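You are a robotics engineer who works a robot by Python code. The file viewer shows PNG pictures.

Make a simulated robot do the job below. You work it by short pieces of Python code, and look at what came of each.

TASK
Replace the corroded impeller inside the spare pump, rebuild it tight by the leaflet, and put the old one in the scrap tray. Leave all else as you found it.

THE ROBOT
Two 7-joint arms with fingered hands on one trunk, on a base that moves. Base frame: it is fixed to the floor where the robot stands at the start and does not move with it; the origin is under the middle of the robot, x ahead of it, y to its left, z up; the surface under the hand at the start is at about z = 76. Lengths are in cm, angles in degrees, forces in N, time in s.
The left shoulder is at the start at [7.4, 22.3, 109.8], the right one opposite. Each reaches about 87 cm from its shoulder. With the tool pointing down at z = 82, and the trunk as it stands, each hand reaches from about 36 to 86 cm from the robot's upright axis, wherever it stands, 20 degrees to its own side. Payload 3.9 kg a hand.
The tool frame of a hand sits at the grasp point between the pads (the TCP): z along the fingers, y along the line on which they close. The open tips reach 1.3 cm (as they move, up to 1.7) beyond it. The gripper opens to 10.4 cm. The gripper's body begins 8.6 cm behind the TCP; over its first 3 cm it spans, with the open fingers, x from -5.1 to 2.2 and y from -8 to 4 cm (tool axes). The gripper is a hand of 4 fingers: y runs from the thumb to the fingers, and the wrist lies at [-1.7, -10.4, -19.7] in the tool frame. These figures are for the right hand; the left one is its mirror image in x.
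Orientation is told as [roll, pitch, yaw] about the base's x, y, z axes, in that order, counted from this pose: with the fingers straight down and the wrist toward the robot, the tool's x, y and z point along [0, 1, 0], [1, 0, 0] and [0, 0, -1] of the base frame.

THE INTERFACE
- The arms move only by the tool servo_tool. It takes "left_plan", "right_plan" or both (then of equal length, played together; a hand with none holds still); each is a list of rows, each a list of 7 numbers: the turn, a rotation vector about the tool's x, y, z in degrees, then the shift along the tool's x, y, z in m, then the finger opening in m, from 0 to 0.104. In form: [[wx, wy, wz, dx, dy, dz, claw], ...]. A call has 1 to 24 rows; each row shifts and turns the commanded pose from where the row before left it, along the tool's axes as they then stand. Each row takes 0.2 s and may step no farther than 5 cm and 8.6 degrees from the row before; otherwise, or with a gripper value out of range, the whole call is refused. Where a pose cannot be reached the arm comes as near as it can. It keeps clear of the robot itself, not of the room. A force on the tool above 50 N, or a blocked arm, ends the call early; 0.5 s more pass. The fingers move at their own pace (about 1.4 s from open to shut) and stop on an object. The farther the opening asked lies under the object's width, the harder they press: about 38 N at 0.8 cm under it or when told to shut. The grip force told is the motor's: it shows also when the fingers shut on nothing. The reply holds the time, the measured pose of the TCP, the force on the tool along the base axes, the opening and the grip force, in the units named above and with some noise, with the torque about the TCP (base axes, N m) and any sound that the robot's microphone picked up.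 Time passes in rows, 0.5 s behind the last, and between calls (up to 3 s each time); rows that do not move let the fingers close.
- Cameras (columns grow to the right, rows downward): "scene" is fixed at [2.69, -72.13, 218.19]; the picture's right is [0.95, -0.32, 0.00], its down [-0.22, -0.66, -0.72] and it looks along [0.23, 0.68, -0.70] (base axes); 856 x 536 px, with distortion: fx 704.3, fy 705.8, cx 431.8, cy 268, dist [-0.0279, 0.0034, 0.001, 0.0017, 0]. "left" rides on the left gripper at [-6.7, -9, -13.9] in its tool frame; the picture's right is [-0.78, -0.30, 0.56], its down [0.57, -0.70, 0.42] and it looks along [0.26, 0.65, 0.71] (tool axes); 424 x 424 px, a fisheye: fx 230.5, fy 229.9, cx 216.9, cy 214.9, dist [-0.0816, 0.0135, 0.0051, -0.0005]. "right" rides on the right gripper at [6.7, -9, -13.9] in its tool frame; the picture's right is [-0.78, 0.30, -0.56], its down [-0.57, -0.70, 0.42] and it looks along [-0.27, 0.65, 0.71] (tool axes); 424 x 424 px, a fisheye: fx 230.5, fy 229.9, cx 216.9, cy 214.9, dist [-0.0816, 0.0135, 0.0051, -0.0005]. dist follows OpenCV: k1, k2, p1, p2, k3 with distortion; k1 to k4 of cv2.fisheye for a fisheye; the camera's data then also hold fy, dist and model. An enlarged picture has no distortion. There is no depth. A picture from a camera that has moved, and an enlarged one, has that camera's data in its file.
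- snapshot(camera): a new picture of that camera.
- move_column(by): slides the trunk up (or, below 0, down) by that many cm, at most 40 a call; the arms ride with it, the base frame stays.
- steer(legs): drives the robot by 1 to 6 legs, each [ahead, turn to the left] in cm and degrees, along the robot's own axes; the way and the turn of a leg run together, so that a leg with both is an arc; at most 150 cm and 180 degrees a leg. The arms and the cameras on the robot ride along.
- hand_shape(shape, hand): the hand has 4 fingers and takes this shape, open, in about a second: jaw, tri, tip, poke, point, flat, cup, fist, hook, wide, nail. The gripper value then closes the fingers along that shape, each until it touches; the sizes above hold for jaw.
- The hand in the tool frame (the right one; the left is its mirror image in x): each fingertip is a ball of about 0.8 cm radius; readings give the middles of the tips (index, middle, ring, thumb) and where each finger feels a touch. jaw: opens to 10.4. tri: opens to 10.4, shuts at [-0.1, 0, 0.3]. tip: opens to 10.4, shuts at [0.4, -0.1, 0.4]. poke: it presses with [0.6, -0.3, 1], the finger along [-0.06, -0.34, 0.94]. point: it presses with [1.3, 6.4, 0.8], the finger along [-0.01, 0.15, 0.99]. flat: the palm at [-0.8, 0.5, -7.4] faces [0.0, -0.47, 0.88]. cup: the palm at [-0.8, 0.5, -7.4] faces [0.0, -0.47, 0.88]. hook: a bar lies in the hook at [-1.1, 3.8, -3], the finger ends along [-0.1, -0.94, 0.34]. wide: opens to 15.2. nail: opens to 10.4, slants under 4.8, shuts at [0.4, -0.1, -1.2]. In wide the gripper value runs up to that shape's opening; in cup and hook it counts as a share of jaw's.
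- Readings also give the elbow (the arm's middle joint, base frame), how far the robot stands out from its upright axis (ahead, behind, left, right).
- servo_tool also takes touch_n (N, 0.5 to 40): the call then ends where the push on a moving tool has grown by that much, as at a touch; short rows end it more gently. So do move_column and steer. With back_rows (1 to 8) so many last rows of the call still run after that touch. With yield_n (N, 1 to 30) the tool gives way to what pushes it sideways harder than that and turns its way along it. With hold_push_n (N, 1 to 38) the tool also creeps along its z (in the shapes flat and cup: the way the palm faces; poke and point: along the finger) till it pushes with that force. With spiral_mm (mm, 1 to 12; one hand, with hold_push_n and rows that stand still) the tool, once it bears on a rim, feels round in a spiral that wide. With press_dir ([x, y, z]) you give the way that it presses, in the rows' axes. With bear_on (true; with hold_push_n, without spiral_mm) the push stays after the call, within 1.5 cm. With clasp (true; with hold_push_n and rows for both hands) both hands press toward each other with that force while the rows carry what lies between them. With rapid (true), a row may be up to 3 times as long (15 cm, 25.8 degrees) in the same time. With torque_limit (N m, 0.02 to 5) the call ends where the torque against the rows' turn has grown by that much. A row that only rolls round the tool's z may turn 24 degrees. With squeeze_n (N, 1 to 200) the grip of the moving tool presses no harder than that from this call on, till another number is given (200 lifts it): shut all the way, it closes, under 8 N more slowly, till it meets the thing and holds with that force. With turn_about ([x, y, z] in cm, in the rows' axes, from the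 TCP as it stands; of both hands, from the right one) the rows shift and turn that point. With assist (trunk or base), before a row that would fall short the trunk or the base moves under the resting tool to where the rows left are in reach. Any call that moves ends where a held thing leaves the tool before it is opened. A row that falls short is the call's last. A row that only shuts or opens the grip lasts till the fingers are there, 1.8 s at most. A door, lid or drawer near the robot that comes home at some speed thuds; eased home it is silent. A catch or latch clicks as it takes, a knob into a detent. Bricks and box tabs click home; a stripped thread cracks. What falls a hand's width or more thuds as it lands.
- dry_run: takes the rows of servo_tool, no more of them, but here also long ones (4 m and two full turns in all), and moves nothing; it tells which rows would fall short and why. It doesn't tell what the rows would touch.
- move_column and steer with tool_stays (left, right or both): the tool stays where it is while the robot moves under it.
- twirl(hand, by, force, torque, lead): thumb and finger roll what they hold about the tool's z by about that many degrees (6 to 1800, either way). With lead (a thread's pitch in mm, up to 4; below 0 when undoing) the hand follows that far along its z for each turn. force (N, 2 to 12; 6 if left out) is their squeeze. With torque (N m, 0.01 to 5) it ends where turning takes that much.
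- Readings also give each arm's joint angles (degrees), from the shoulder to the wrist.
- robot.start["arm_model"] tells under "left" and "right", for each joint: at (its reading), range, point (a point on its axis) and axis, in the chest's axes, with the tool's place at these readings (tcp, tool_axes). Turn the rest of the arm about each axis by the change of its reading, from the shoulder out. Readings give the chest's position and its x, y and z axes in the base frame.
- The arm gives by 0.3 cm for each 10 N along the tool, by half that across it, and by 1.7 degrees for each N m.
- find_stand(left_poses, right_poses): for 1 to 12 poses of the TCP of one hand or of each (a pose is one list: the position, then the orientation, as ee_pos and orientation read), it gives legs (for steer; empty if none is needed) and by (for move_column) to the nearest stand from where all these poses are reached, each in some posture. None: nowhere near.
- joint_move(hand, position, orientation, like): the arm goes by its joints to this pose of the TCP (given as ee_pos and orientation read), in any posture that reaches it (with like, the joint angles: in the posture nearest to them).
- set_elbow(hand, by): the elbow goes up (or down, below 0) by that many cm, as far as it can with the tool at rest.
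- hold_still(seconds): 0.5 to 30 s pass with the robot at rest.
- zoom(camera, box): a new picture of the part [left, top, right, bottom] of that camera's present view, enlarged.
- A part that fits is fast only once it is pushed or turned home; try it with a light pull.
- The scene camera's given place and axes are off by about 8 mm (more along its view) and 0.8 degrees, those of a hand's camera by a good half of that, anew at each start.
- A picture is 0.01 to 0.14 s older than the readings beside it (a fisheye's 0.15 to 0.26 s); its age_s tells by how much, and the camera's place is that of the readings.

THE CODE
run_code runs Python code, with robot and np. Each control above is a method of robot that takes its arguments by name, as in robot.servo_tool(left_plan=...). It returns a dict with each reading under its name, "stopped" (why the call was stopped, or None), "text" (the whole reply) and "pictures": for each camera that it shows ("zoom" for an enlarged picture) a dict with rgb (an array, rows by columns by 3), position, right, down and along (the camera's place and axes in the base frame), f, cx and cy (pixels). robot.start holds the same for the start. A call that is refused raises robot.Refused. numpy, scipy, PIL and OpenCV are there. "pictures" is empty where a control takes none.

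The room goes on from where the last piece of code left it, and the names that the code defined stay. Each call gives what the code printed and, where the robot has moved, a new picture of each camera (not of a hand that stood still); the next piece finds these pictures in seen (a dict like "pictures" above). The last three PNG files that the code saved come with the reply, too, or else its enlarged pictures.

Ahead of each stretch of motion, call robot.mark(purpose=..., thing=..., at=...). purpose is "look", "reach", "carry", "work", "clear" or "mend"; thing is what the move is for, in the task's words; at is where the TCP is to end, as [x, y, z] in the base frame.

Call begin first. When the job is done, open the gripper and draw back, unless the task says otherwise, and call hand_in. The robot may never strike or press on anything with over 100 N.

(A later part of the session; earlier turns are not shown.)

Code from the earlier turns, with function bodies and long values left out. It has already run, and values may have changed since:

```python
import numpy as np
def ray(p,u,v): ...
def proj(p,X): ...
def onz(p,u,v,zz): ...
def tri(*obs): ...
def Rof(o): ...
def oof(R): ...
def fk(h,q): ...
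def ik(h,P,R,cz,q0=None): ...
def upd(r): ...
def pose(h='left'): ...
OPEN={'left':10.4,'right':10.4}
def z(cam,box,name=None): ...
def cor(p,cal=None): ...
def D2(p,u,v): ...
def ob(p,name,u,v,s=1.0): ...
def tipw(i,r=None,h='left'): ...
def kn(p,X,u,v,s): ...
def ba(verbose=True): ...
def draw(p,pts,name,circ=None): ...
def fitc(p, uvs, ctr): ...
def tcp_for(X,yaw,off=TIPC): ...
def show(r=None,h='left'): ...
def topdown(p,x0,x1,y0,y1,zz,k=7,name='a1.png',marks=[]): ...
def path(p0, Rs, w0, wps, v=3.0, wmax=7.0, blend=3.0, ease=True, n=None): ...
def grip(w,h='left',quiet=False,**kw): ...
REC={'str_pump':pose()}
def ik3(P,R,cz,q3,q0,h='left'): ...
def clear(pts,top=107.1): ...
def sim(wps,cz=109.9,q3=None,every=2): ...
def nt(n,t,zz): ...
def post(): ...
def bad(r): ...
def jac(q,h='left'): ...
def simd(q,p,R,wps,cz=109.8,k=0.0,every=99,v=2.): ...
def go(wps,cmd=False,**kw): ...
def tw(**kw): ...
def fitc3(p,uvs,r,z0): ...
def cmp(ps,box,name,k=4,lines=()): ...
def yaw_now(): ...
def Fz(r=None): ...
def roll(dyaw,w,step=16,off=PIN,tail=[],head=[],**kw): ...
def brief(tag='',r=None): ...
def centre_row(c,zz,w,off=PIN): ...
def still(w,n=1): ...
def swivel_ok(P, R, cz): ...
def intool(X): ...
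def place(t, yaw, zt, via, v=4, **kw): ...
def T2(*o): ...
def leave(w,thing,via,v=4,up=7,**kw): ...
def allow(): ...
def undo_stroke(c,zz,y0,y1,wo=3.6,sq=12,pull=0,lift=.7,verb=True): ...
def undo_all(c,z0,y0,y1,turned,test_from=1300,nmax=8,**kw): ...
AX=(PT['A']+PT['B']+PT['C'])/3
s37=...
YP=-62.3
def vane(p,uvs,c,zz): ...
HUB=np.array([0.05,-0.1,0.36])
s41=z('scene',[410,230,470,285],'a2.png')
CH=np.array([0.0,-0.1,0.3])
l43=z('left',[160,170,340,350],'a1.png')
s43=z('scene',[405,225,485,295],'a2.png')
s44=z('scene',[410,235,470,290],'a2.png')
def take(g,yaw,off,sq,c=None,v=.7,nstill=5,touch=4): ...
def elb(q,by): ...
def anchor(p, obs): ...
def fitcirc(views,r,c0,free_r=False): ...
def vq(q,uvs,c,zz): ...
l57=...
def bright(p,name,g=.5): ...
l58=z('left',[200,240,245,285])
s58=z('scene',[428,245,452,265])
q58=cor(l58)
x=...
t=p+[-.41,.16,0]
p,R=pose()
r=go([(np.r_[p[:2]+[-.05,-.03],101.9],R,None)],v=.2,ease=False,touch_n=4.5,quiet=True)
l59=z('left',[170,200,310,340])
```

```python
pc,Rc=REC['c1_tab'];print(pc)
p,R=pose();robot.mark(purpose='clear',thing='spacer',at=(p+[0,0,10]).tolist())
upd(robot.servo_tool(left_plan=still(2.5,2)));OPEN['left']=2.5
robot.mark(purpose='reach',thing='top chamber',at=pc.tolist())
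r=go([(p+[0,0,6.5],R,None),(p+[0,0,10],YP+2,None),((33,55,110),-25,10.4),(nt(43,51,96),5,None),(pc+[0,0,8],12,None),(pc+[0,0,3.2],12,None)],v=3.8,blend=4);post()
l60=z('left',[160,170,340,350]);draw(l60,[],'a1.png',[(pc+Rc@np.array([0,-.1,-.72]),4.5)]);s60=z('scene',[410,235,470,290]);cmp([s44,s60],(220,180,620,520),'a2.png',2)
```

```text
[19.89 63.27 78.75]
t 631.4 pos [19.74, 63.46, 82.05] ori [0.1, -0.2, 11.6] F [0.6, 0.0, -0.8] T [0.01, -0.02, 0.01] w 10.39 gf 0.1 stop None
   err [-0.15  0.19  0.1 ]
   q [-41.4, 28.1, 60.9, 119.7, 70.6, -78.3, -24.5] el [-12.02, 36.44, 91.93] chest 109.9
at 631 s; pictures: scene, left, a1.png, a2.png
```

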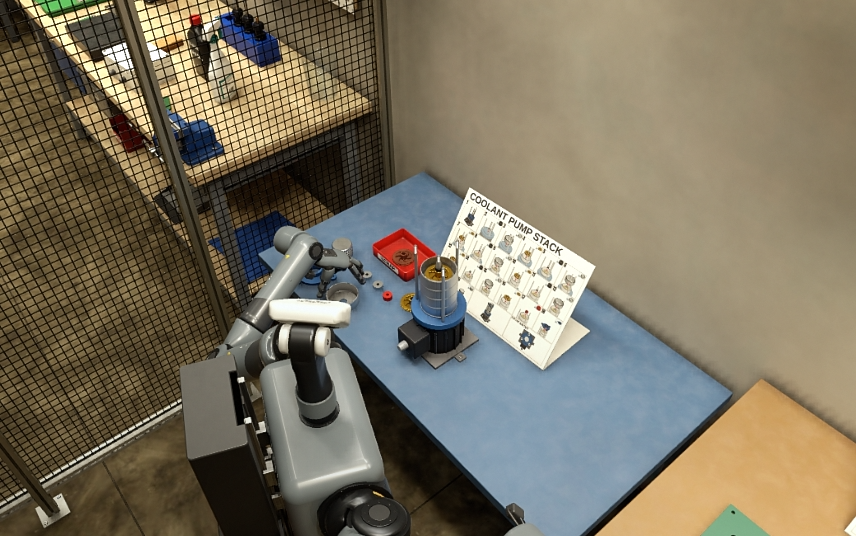

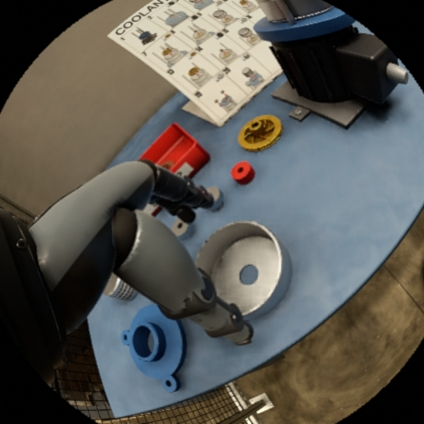

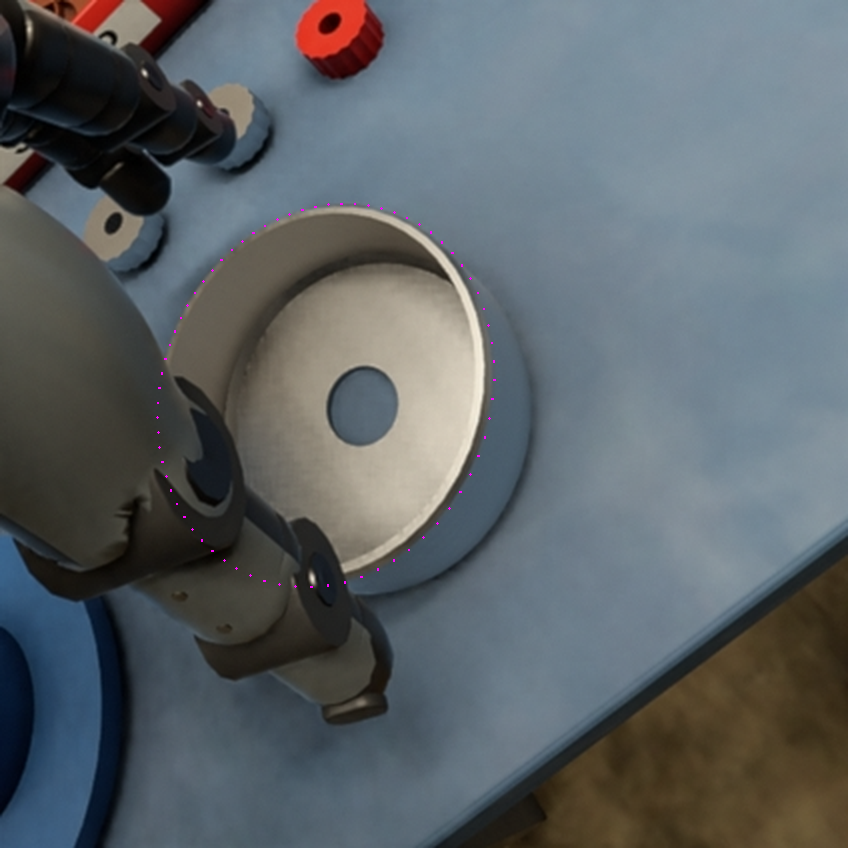

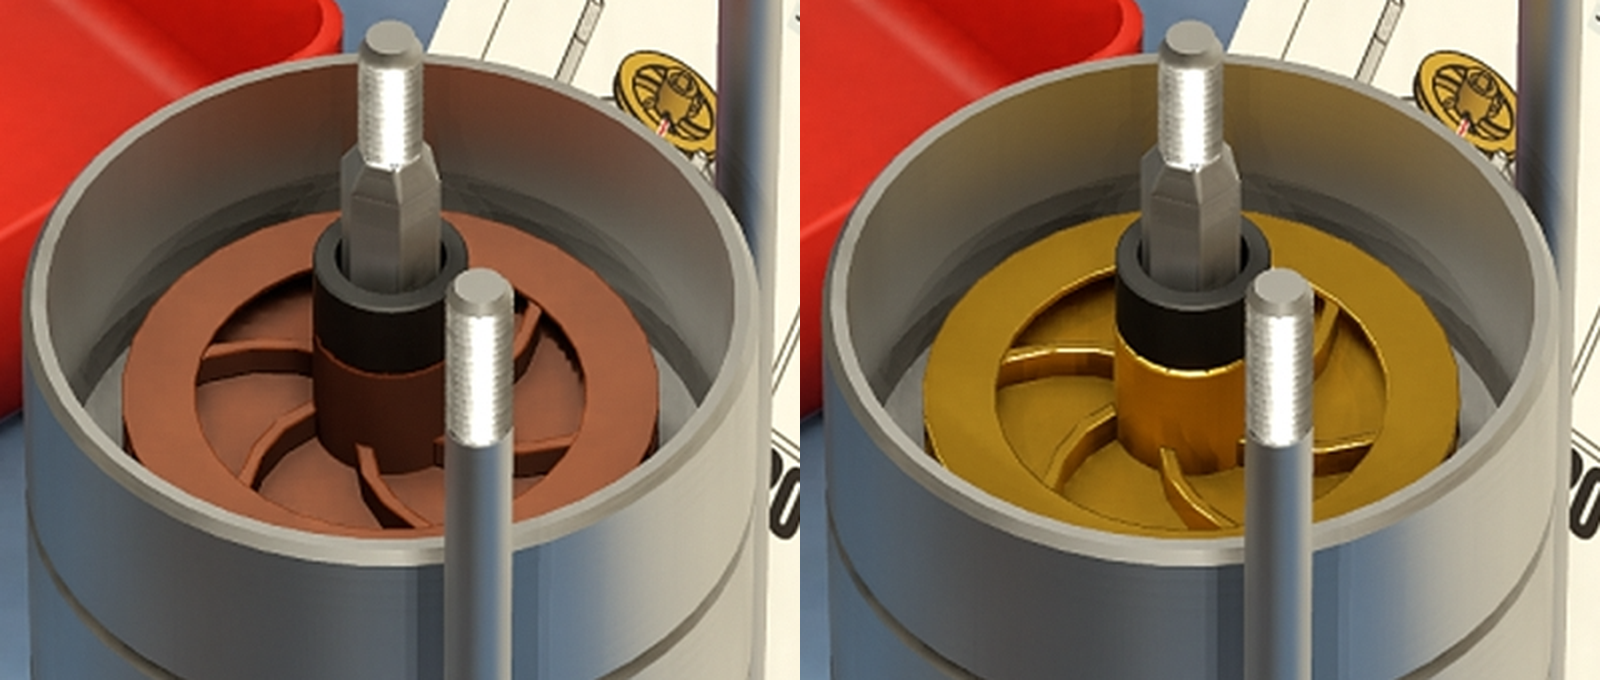

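```python
ok=take(np.r_[pc[:2],78.58],12,CH,15,v=.8)
lc2=z('left',[160,170,340,350])
if ok:
    p,R=pose();pp,Rp=REC['c1_pump']
    robot.mark(purpose='carry',thing='top chamber',at=pp.tolist())
    r=go([(p+[0,0,8],R,None),(nt(43,51,97),5,None),((32.5,55,112),-25,None),(np.r_[pp[:2],113.5],YP+2,None),(np.r_[pp[:2],108.9],YP,None)],v=3.5,blend=4);post();print(r['left_fingertips'])
    l61=z('left',[160,170,340,350],'a1.png');s61=z('scene',[405,225,485,295],'a2.png')
```

```text
down t 633.2 [19.98, 63.37, 78.46] [-0.3, 0.0, 12.1] F [-0.6 -0.3  0.3] T [0.04, 0.02, -0.01] w 10.39 0.0   
    [[-1.19, 5.91, 0.31], [1.07, 6.03, 0.44], [3.0, -0.71, -5.35], [-0.02, -5.99, 0.07]] None
grip t 634.9 [19.84, 63.18, 78.77] [0.5, 0.2, 12.0] F [ 0.02 -0.29 -0.11] T [-0.03, 0.02, -0.06] w 8.61 15.3   
    [[-1.06, 4.83, 0.42], [1.07, 4.86, 0.36], [3.0, -0.69, -5.9], [0.15, -5.31, 0.26]] [[-0.96, 4.32, 0.41], [1.07, 4.43, 0.39], None, [0.0, -4.64, -0.67]]
t 639.4 pos [41.15, 42.74, 108.92] ori [0.0, -0.1, -62.2] F [0.5, -0.5, -1.9] T [0.01, -0.02, -0.02] w 8.65 gf 14.8 stop None
   > left_touch: [[-1.0, 4.29, 0.42], [1.12, 4.45, 0.4], -, [-0.05, -4.62, -0.53]]
   err [0.28 0.29 0.02]
   q [-25.3, 93.4, 55.5, 103.3, 130.7, -92.8, -42.2] el [5.99, 51.16, 114.19] chest 109.96
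[[-1.06, 4.83, 0.42], [1.07, 4.86, 0.36], [2.99, -0.48, -6.42], [0.04, -5.3, 0.33]]
at 639 s; pictures: scene, left, a1.png, a2.png
```

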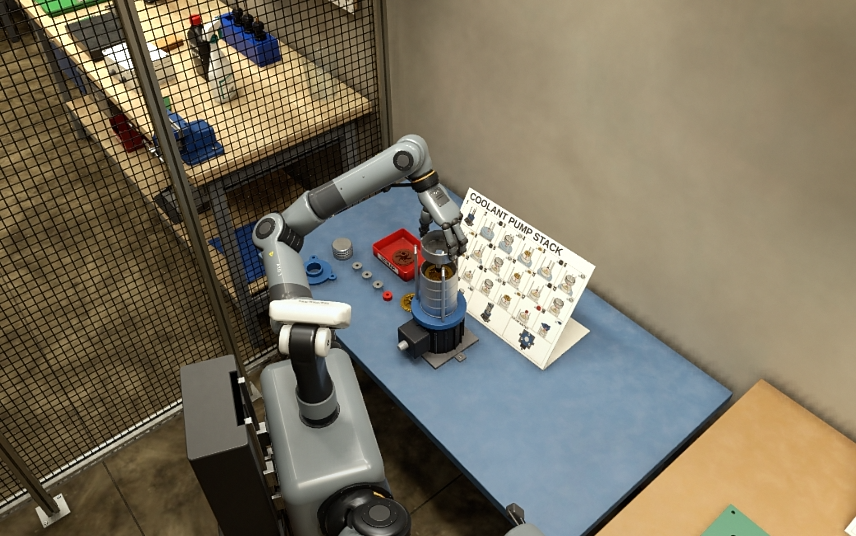

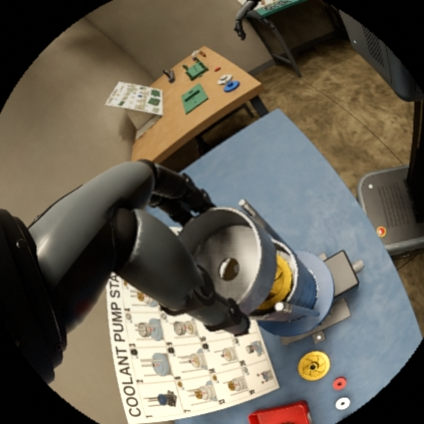

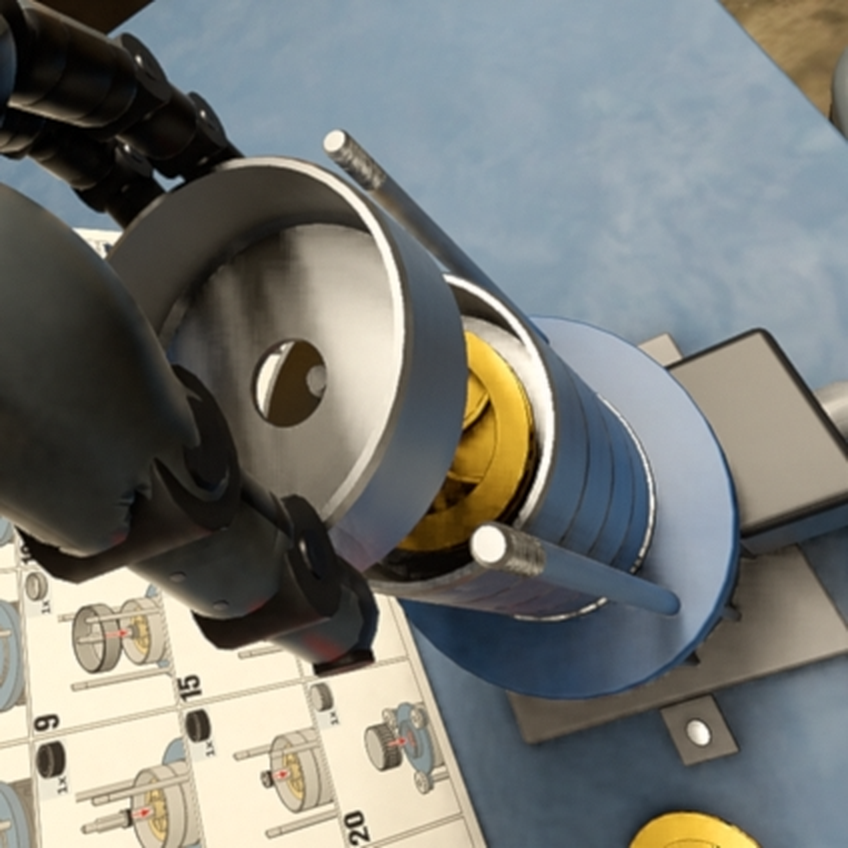

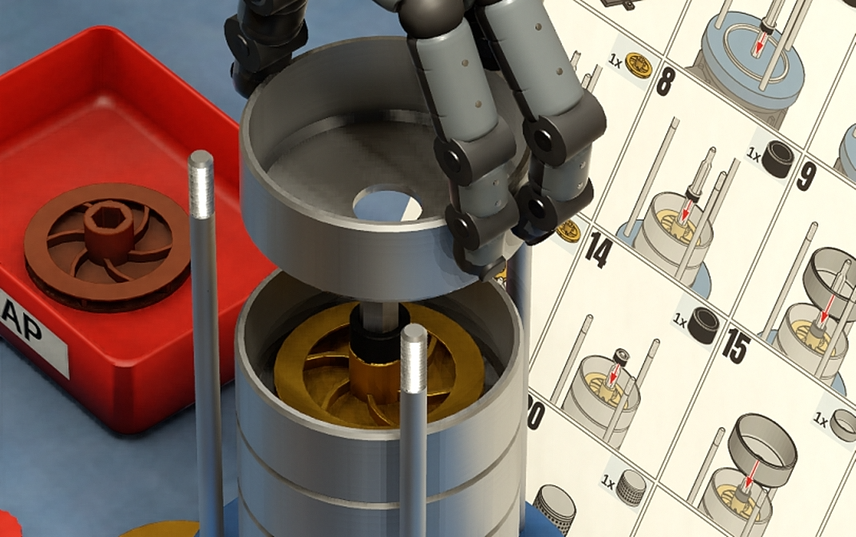

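```python
qa,_=anchor(l61,[('C',336,142),('A',489,545)]);qb,_=anchor(l43,[('C',325,146),('A',478,559)])
Xa,e=tri((qa,*D2(l61,289,383)),(cor(s61),388,210));Xb,e2=tri((qb,*D2(l43,290,377)),(cor(s43),382,219));print(Xa,e,Xb,e2,Xa[:2]-AX[:2],Xb[:2]-AX[:2])
d=AX[:2]-Xa[:2];p,R=pose();t=p+np.r_[d,0];print(t)
robot.mark(purpose='work',thing='seat the top chamber',at=[t[0],t[1],103.7])
r=go([(t+[0,0,-.6],YP,None),(np.r_[t[:2],105.2],YP,None)],v=.5,blend=.3,ease=False,touch_n=4,quiet=True);brief('in');print(r.get('left_touch'))
l62=z('left',[160,170,340,350],'a1.png');s62=z('scene',[410,235,470,290],'a2.png')
```

```text
[ 41.2   42.81 106.37] [0.0, 0.0] [ 40.89  42.49 106.36] [0.01, 0.01] [0.41 0.26] [ 0.1  -0.06]
[ 40.74  42.48 108.92]
in t 641.3 [40.68, 42.49, 105.16] [-0.1, -0.1, -62.2] F [ 0.6  0.4 -1.2] T [-0.03, -0.01, -0.01] w 8.65 14.8   
[[-1.03, 4.3, 0.44], [1.15, 4.42, 0.44], None, [-0.03, -4.65, -0.55]]
at 641 s; pictures: scene, left, a1.png, a2.png
```

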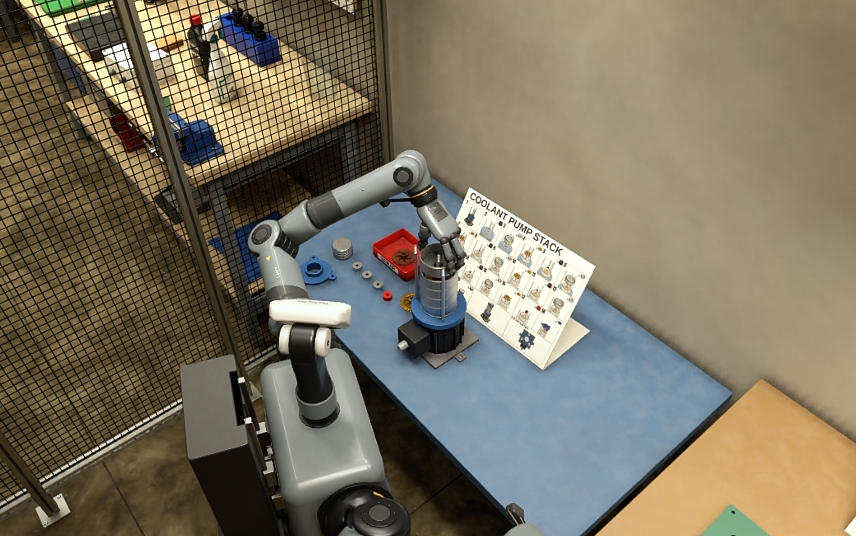

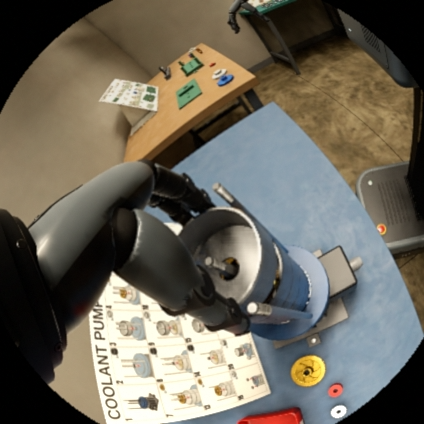

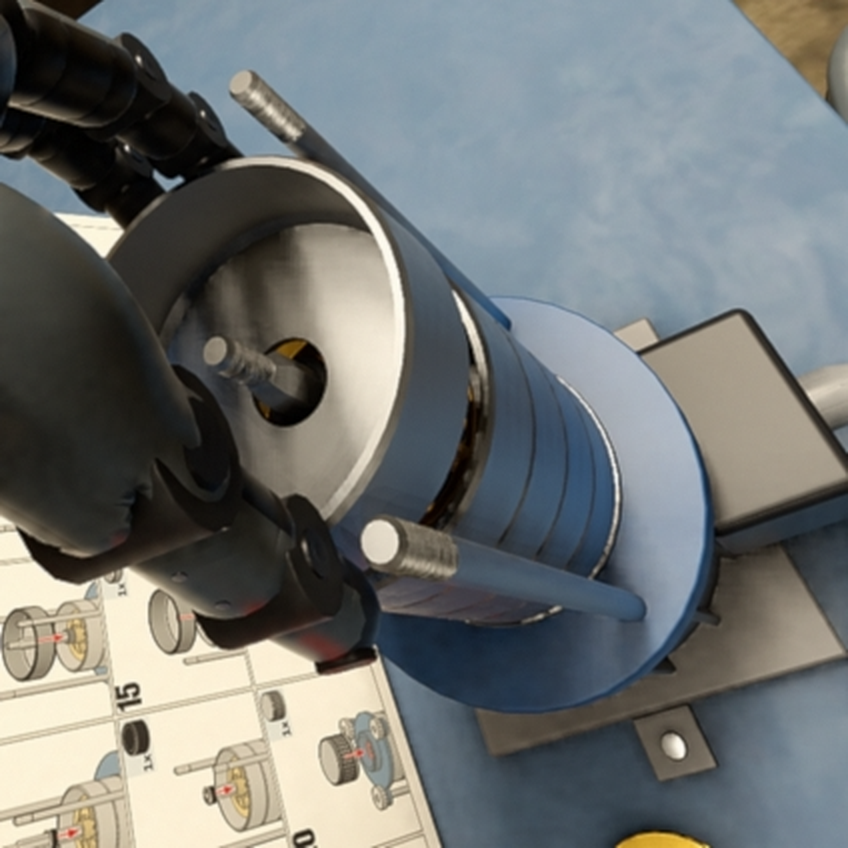

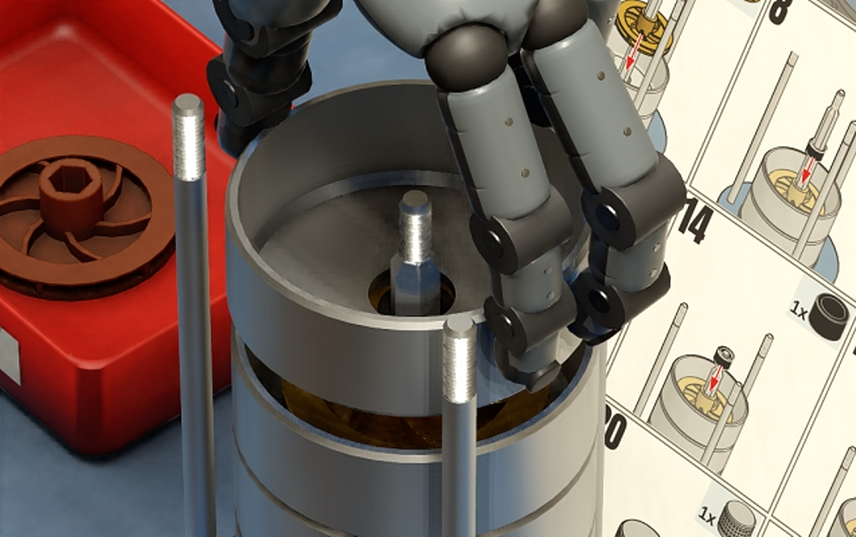

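```python
qa,_=anchor(l62,[('C',243,84),('A',381,541),('S',217,352)]);Xa,e=tri((qa,*D2(l62,289,382)),(cor(s62),412,297));print(Xa,e)
d=(AX[:2]-Xa[:2]);print(d)
p,R=pose();t=p+np.r_[d,0]
r=go([(t+[0,0,-.25],YP,None),(np.r_[t[:2],102.9],YP,None)],v=.2,blend=.1,ease=False,touch_n=6,quiet=True);brief('seat')
l63=z('left',[160,170,340,350],'a1.png');s63=z('scene',[410,230,470,285]);cmp([s41,s63],(210,140,630,530),'a2.png',2,(421,))
```

```text
[ 40.75  42.43 102.67] [0.05, 0.05]
[0.04 0.12]
t 644.0 pos [40.68, 42.39, 103.81] ori [0.1, 0.0, -62.2] F [0.2, 0.4, -0.2] T [0.05, 0.01, -0.02] w 8.63 gf 14.9 stop stopped in row 11 (left hand): the force on the tool changed by as much as was asked; the commanded pose now lies on the row's line, as far along as the tool got
   > left_touch: [[-0.97, 4.28, 0.38], [1.06, 4.33, 0.44], -, [0.0, -4.65, -0.65]]
   > stopped in row 11 (left hand): the force on the tool changed by as much as was asked; the commanded pose now lies on the row's line, as far along as the tool got
seat t 644.0 [40.68, 42.39, 103.81] [0.1, 0.0, -62.2] F [ 0.2  0.4 -0.2] T [0.05, 0.01, -0.02] w 8.63 14.9  stopped in row 11 (left hand): the force on the tool changed by as much as was asked; the commanded pose now lies on the row's line, as far along as the tool got
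at 644 s; pictures: scene, left, a1.png, a2.png
```

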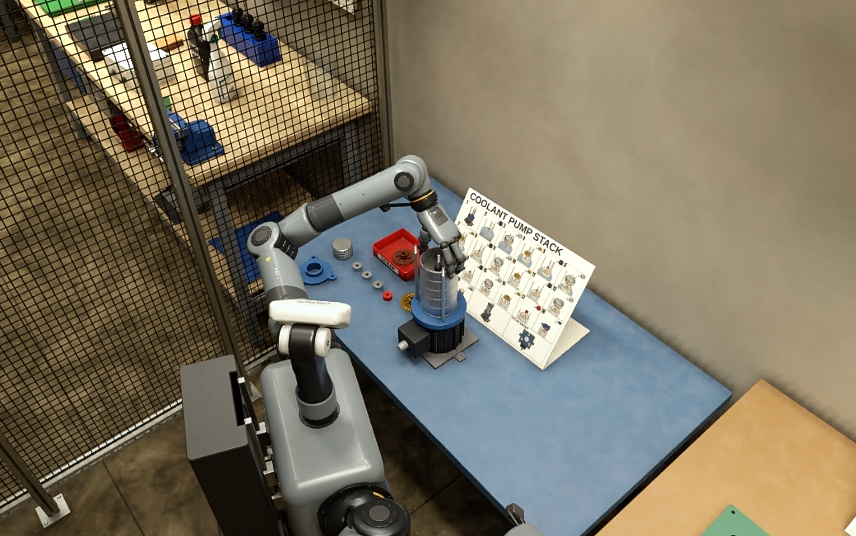

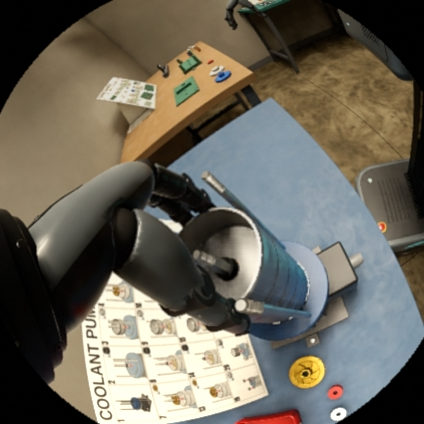

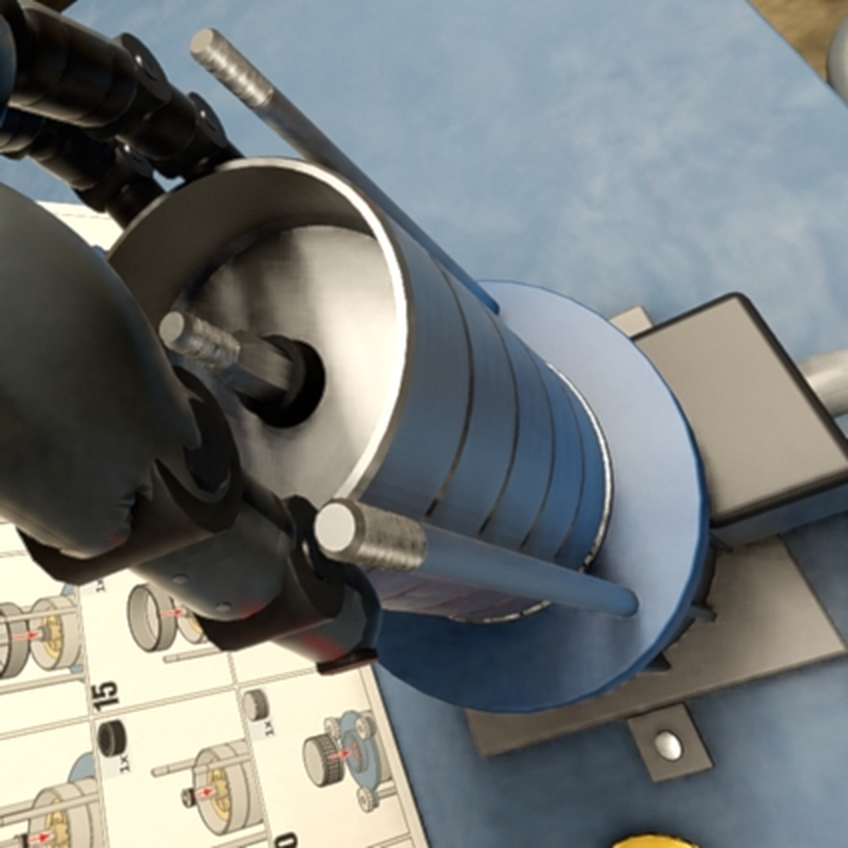

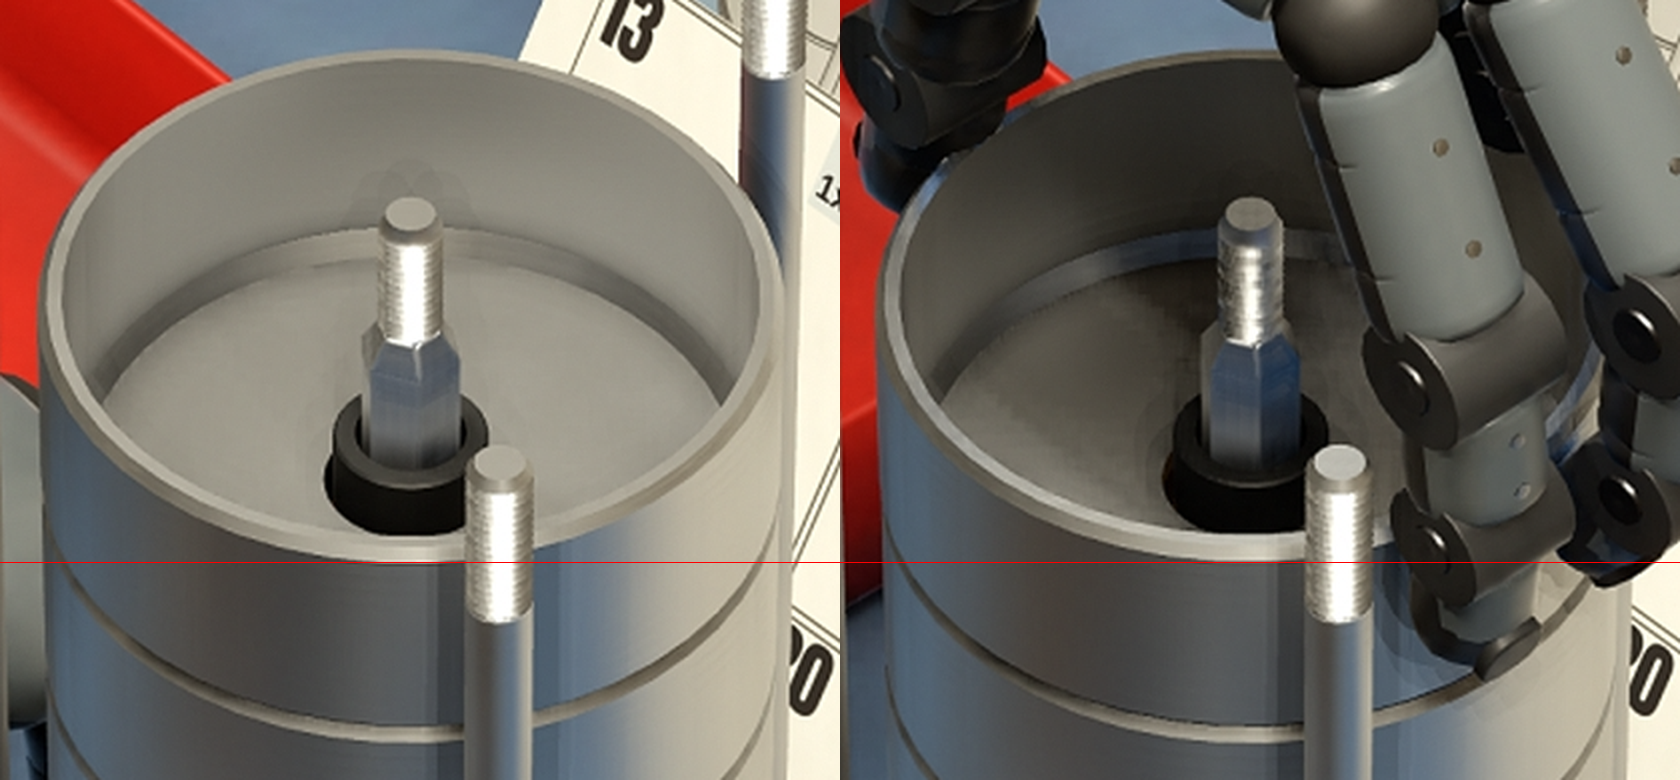

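```python
pi1,Ri1=REC['i1_tab'];print(pi1)
p,R=pose();robot.mark(purpose='clear',thing='top chamber',at=(p+[0,0,9]).tolist())
upd(robot.servo_tool(left_plan=[[0,0,0,0,0,.0008,0]]+still(10.4,2)));OPEN['left']=10.4
robot.mark(purpose='reach',thing='top impeller',at=pi1.tolist())
r=go([(p+[0,0,5],R,None),(p+[0,0,9],YP+1,None),((38,57.5,111),-25,2.8),(nt(56,39.5,97),-4,None),(pi1+[0,0,9],-2.3,None),(pi1+[0,0,3.4],-2.3,None)],v=3.8,blend=4);post()
l64=z('left',[180,210,300,330],'a1.png');s64=z('scene',[410,230,470,285]);cmp([s41,s64],(210,140,630,530),'a2.png',2,(421,))
```

```text
[37.86 56.86 78.03]
t 649.7 pos [37.82, 56.97, 81.42] ori [0.0, -0.1, -2.6] F [0.4, -0.8, -0.3] T [0.01, 0.02, 0.04] w 2.97 gf 0.0 stop None
   err [-0.04  0.11 -0.01]
   q [-40.3, 59.1, 36.3, 115.4, 75.4, -57.7, -9.4] el [-5.6, 47.3, 100.22] chest 109.85
at 650 s; pictures: scene, left, a1.png, a2.png
```

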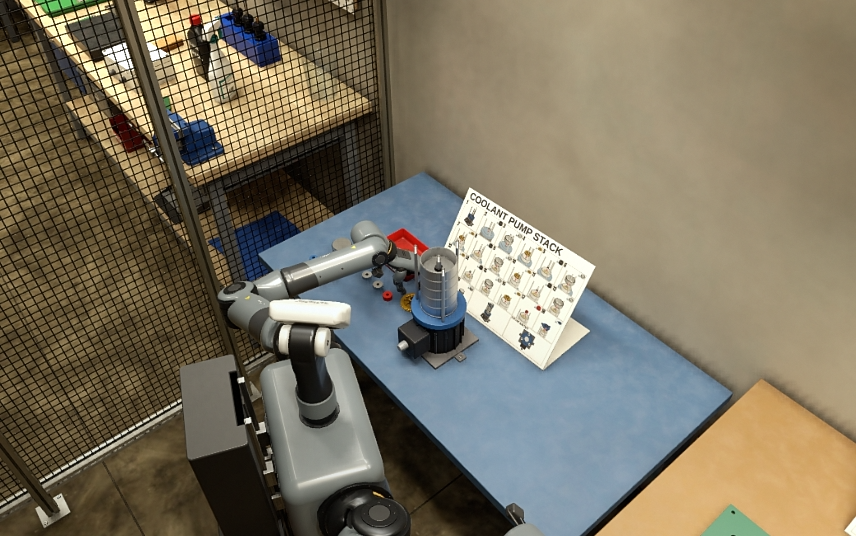

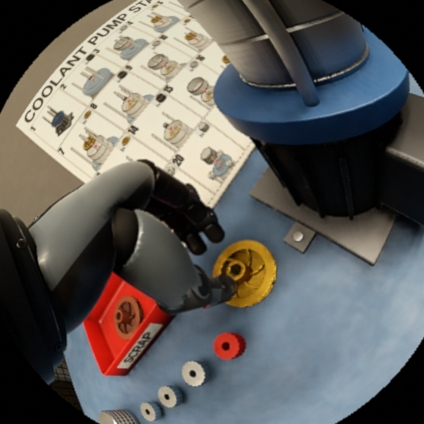

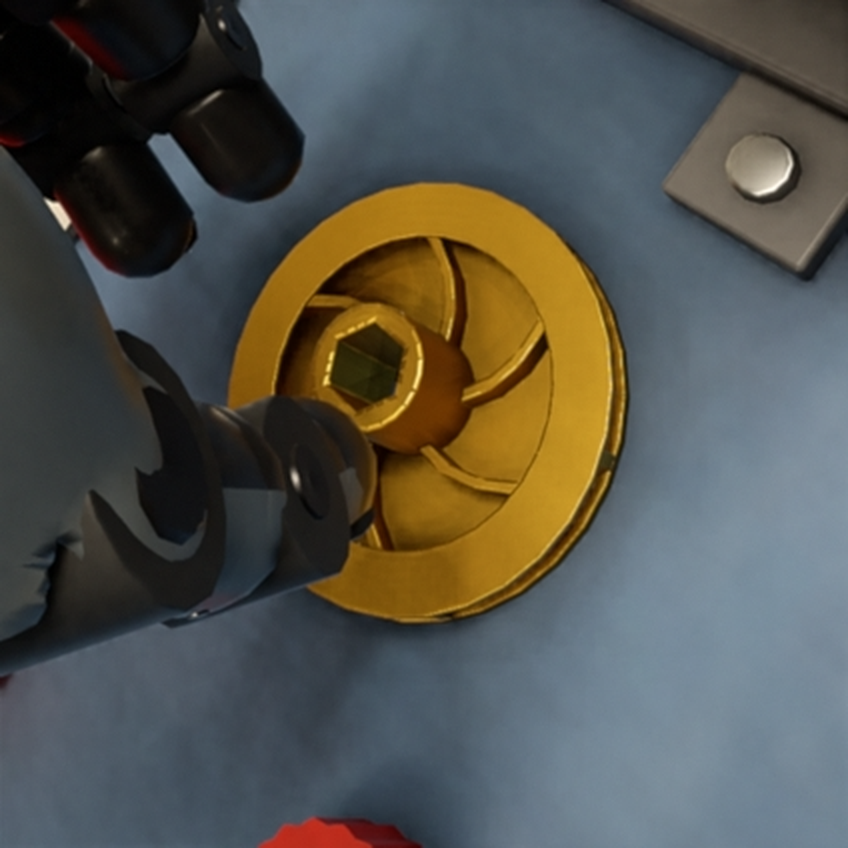

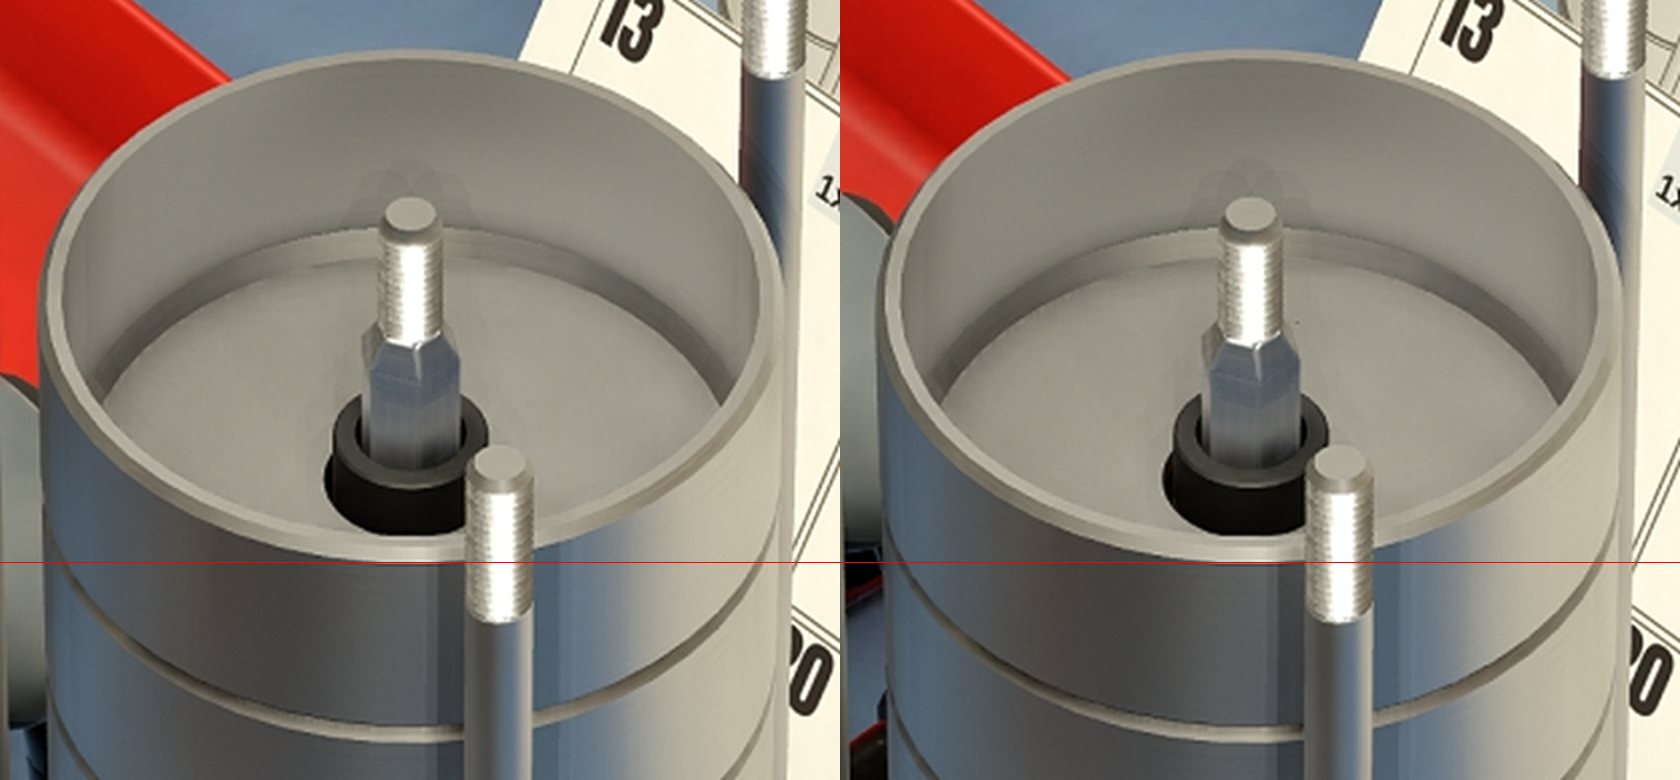

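```python
H=onz(cor(l64),*D2(l64,366,364),78.1);print(H)
v=vane(l64,[(432,238),(542,324),(516,485),(381,549),(308,301)],H,76.85);print(v)
g=tcp_for([H[0],H[1],77.72],-2.3,HUB)
ok=take(g,-2.3,HUB,15,v=.8)
if ok:
    p,R=pose();gI=tcp_for([*AX[:2],103.7],YP,np.array([0.12,-0.1,.36]))
    robot.mark(purpose='carry',thing='top impeller',at=gI.tolist())
    r=go([(p+[0,0,8],R,None),(nt(56,39.5,98),-4,None),((38,57.5,112),-25,None),(np.r_[gI[:2],113],YP+2,None),(np.r_[gI[:2],108.6],YP,None)],v=3.5,blend=4);post();print(r['left_fingertips'])
    l65=z('left',[170,200,310,340],'a1.png');s65=z('scene',[410,225,470,280],'a2.png')
```

```text
[37.92 56.78 78.1 ]
(np.float64(21.422556163854736), array([21.3, 19.6, 20.7, 23.1, 22.4]), array([2.36, 2.37, 2.37, 2.42, 2.41]), array([37.82, 56.33, 76.85]))
down t 651.4 [38.1, 56.8, 78.11] [0.2, -0.1, -2.1] F [ 0.8 -0.7  0.6] T [0.02, 0.04, -0.01] w 2.97 0.0   
    [[-0.9, 2.22, 0.4], [1.09, 2.13, 0.37], [3.0, -0.67, -5.25], [0.02, -2.37, 0.26]] None
grip t 653.1 [37.88, 56.47, 78.08] [0.2, -0.1, -2.1] F [0.06 0.37 0.09] T [0.0, -0.01, 0.01] w 1.37 10.4   
    [[-0.73, 1.36, 0.4], [1.1, 1.34, 0.25], [3.03, -0.68, -5.81], [0.01, -1.27, 0.29]] [[-0.39, 1.0, 0.25], [0.7, 0.96, 0.31], None, [-0.13, -0.65, 0.19]]
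t 657.3 pos [40.76, 42.59, 108.66] ori [-0.3, 0.1, -62.3] F [-0.1, 1.3, -1.1] T [0.02, -0.04, 0.0] w 1.18 gf 15.2 stop None
   > left_touch: [[-0.31, 0.98, 0.36], [0.69, 1.01, 0.38], -, [0.01, -0.72, 0.32]]
   err [0.02 0.18 0.06]
   q [-25.3, 93.3, 55.7, 103.6, 130.8, -93.2, -41.9] el [5.46, 51.35, 113.55] chest 109.56
[[-0.84, 1.19, 0.41], [1.08, 1.31, 0.38], [3.03, -0.56, -6.51], [0.01, -1.27, 0.29]]
at 657 s; pictures: scene, left, a1.png, a2.png
```

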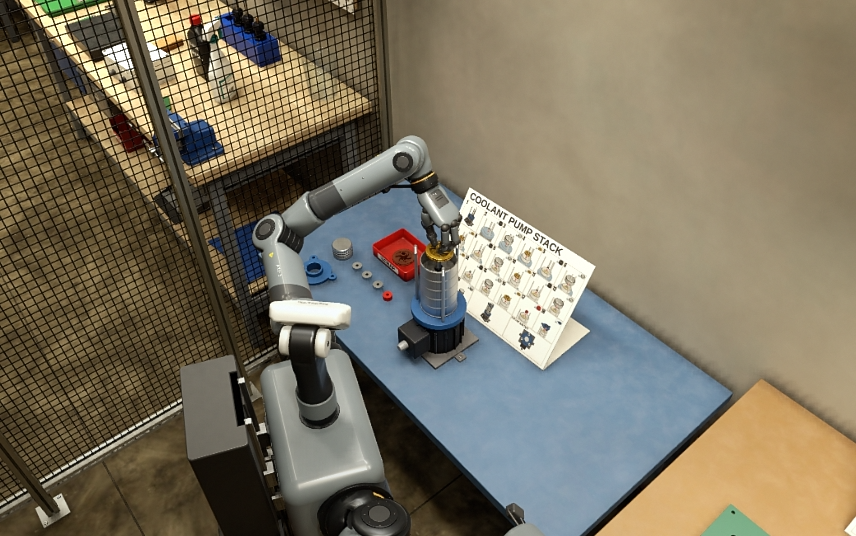

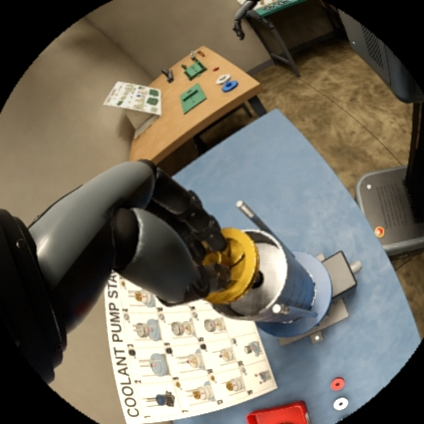

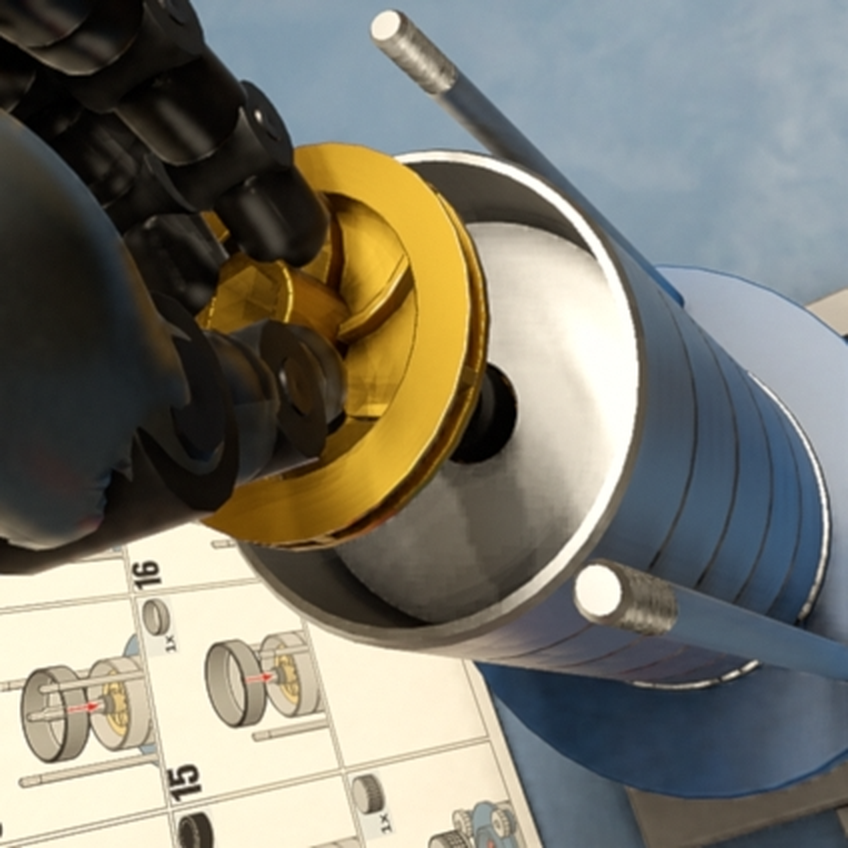

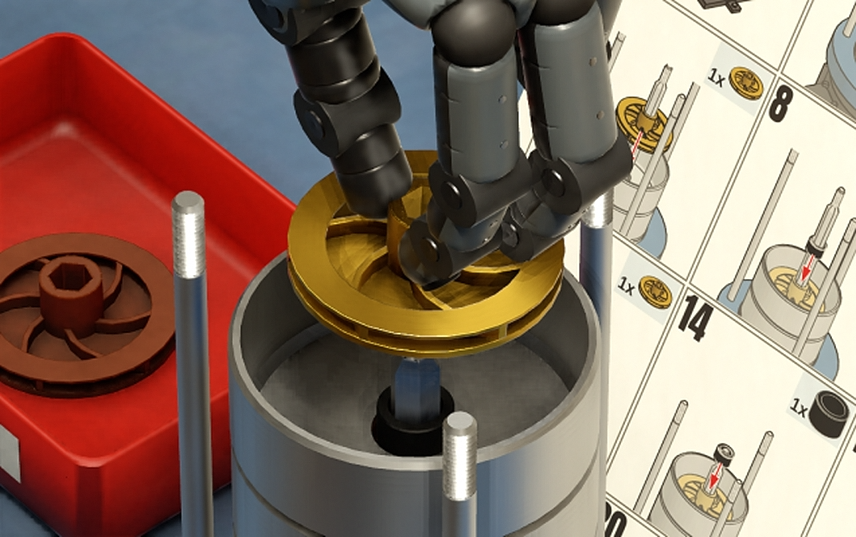

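```python
q65,t=anchor(l65,[('C',386,28),('A',598,592)]);print(t)
x=fitcirc([(q65,[(330,143),(390,160),(440,207),(468,300),(457,390),(422,465),(370,520),(300,546),(240,538),(202,521)]),(cor(s65),[(288,243),(301,203),(330,176),(407,151),(564,243),(543,295),(490,329),(425,338),(350,322),(306,287)])],3.33,np.r_[AX[:2],107.3],True)
print(vq(q65,[(405,257),(382,414)],x,x[2]-.1),vq(cor(s65),[(331,226),(355,289),(448,307)],x,x[2]-.1))
```

```text
[ 0.09 -0.06  0.14]
centre [ 41.14  42.53 107.45] off axis [ 0.34 -0.02] lean deg [ 1.39 -0.41] r 3.3 res 0.098
(array([29.5, 21.9]), array([2.28, 2.19])) (array([24.6, 22.9, 24.2]), array([2.41, 2.29, 2.2 ]))
at 657 s; pictures: none, as the robot has not moved
```

```python
p,R=pose();t=p+[-.34,.05,0];yw=YP-1.7
robot.mark(purpose='work',thing='slide the top impeller onto the shaft',at=[t[0],t[1],104.1])
r=go([(t+[0,0,-.3],yw,None),(np.r_[t[:2],104.7],yw,None)],v=.35,blend=.2,ease=False,touch_n=4.5,quiet=True);brief('in')
if not bad(r):
    r=go([(np.r_[t[:2],103.4],yw,None)],v=.2,ease=False,touch_n=5,quiet=True,cmd=True);brief('seat')
l66=z('left',[170,200,310,340],'a1.png');s66=z('scene',[410,230,470,285]);cmp([s37,s66],(210,140,630,530),'a2.png',2,(342,))
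```

```text
in t 660.0 [40.47, 42.62, 104.85] [-0.1, -0.4, -64.4] F [-0.7 -1.9 -0.4] T [-0.02, 0.04, 0.03] w 1.18 15.2   
t 661.8 pos [40.55, 42.67, 104.06] ori [0.0, -0.4, -64.3] F [-1.6, -1.7, 0.8] T [-0.01, -0.04, 0.0] w 1.21 gf 14.6 stop stopped in row 6 (left hand): the force on the tool changed by as much as was asked; the commanded pose now lies on the row's line, as far along as the tool got
   > left_touch: [[-0.36, 1.0, 0.26], [0.68, 1.04, 0.62], -, [-0.16, -0.73, 0.22]]
   > stopped in row 6 (left hand): the force on the tool changed by as much as was asked; the commanded pose now lies on the row's line, as far along as the tool got
seat t 661.8 [40.55, 42.67, 104.06] [0.0, -0.4, -64.3] F [-1.6 -1.7  0.8] T [-0.01, -0.04, 0.0] w 1.21 14.6  stopped in row 6 (left hand): the force on the tool changed by as much as was asked; the commanded pose now lies on the row's line, as far along as the tool got
at 662 s; pictures: scene, left, a1.png, a2.png
```

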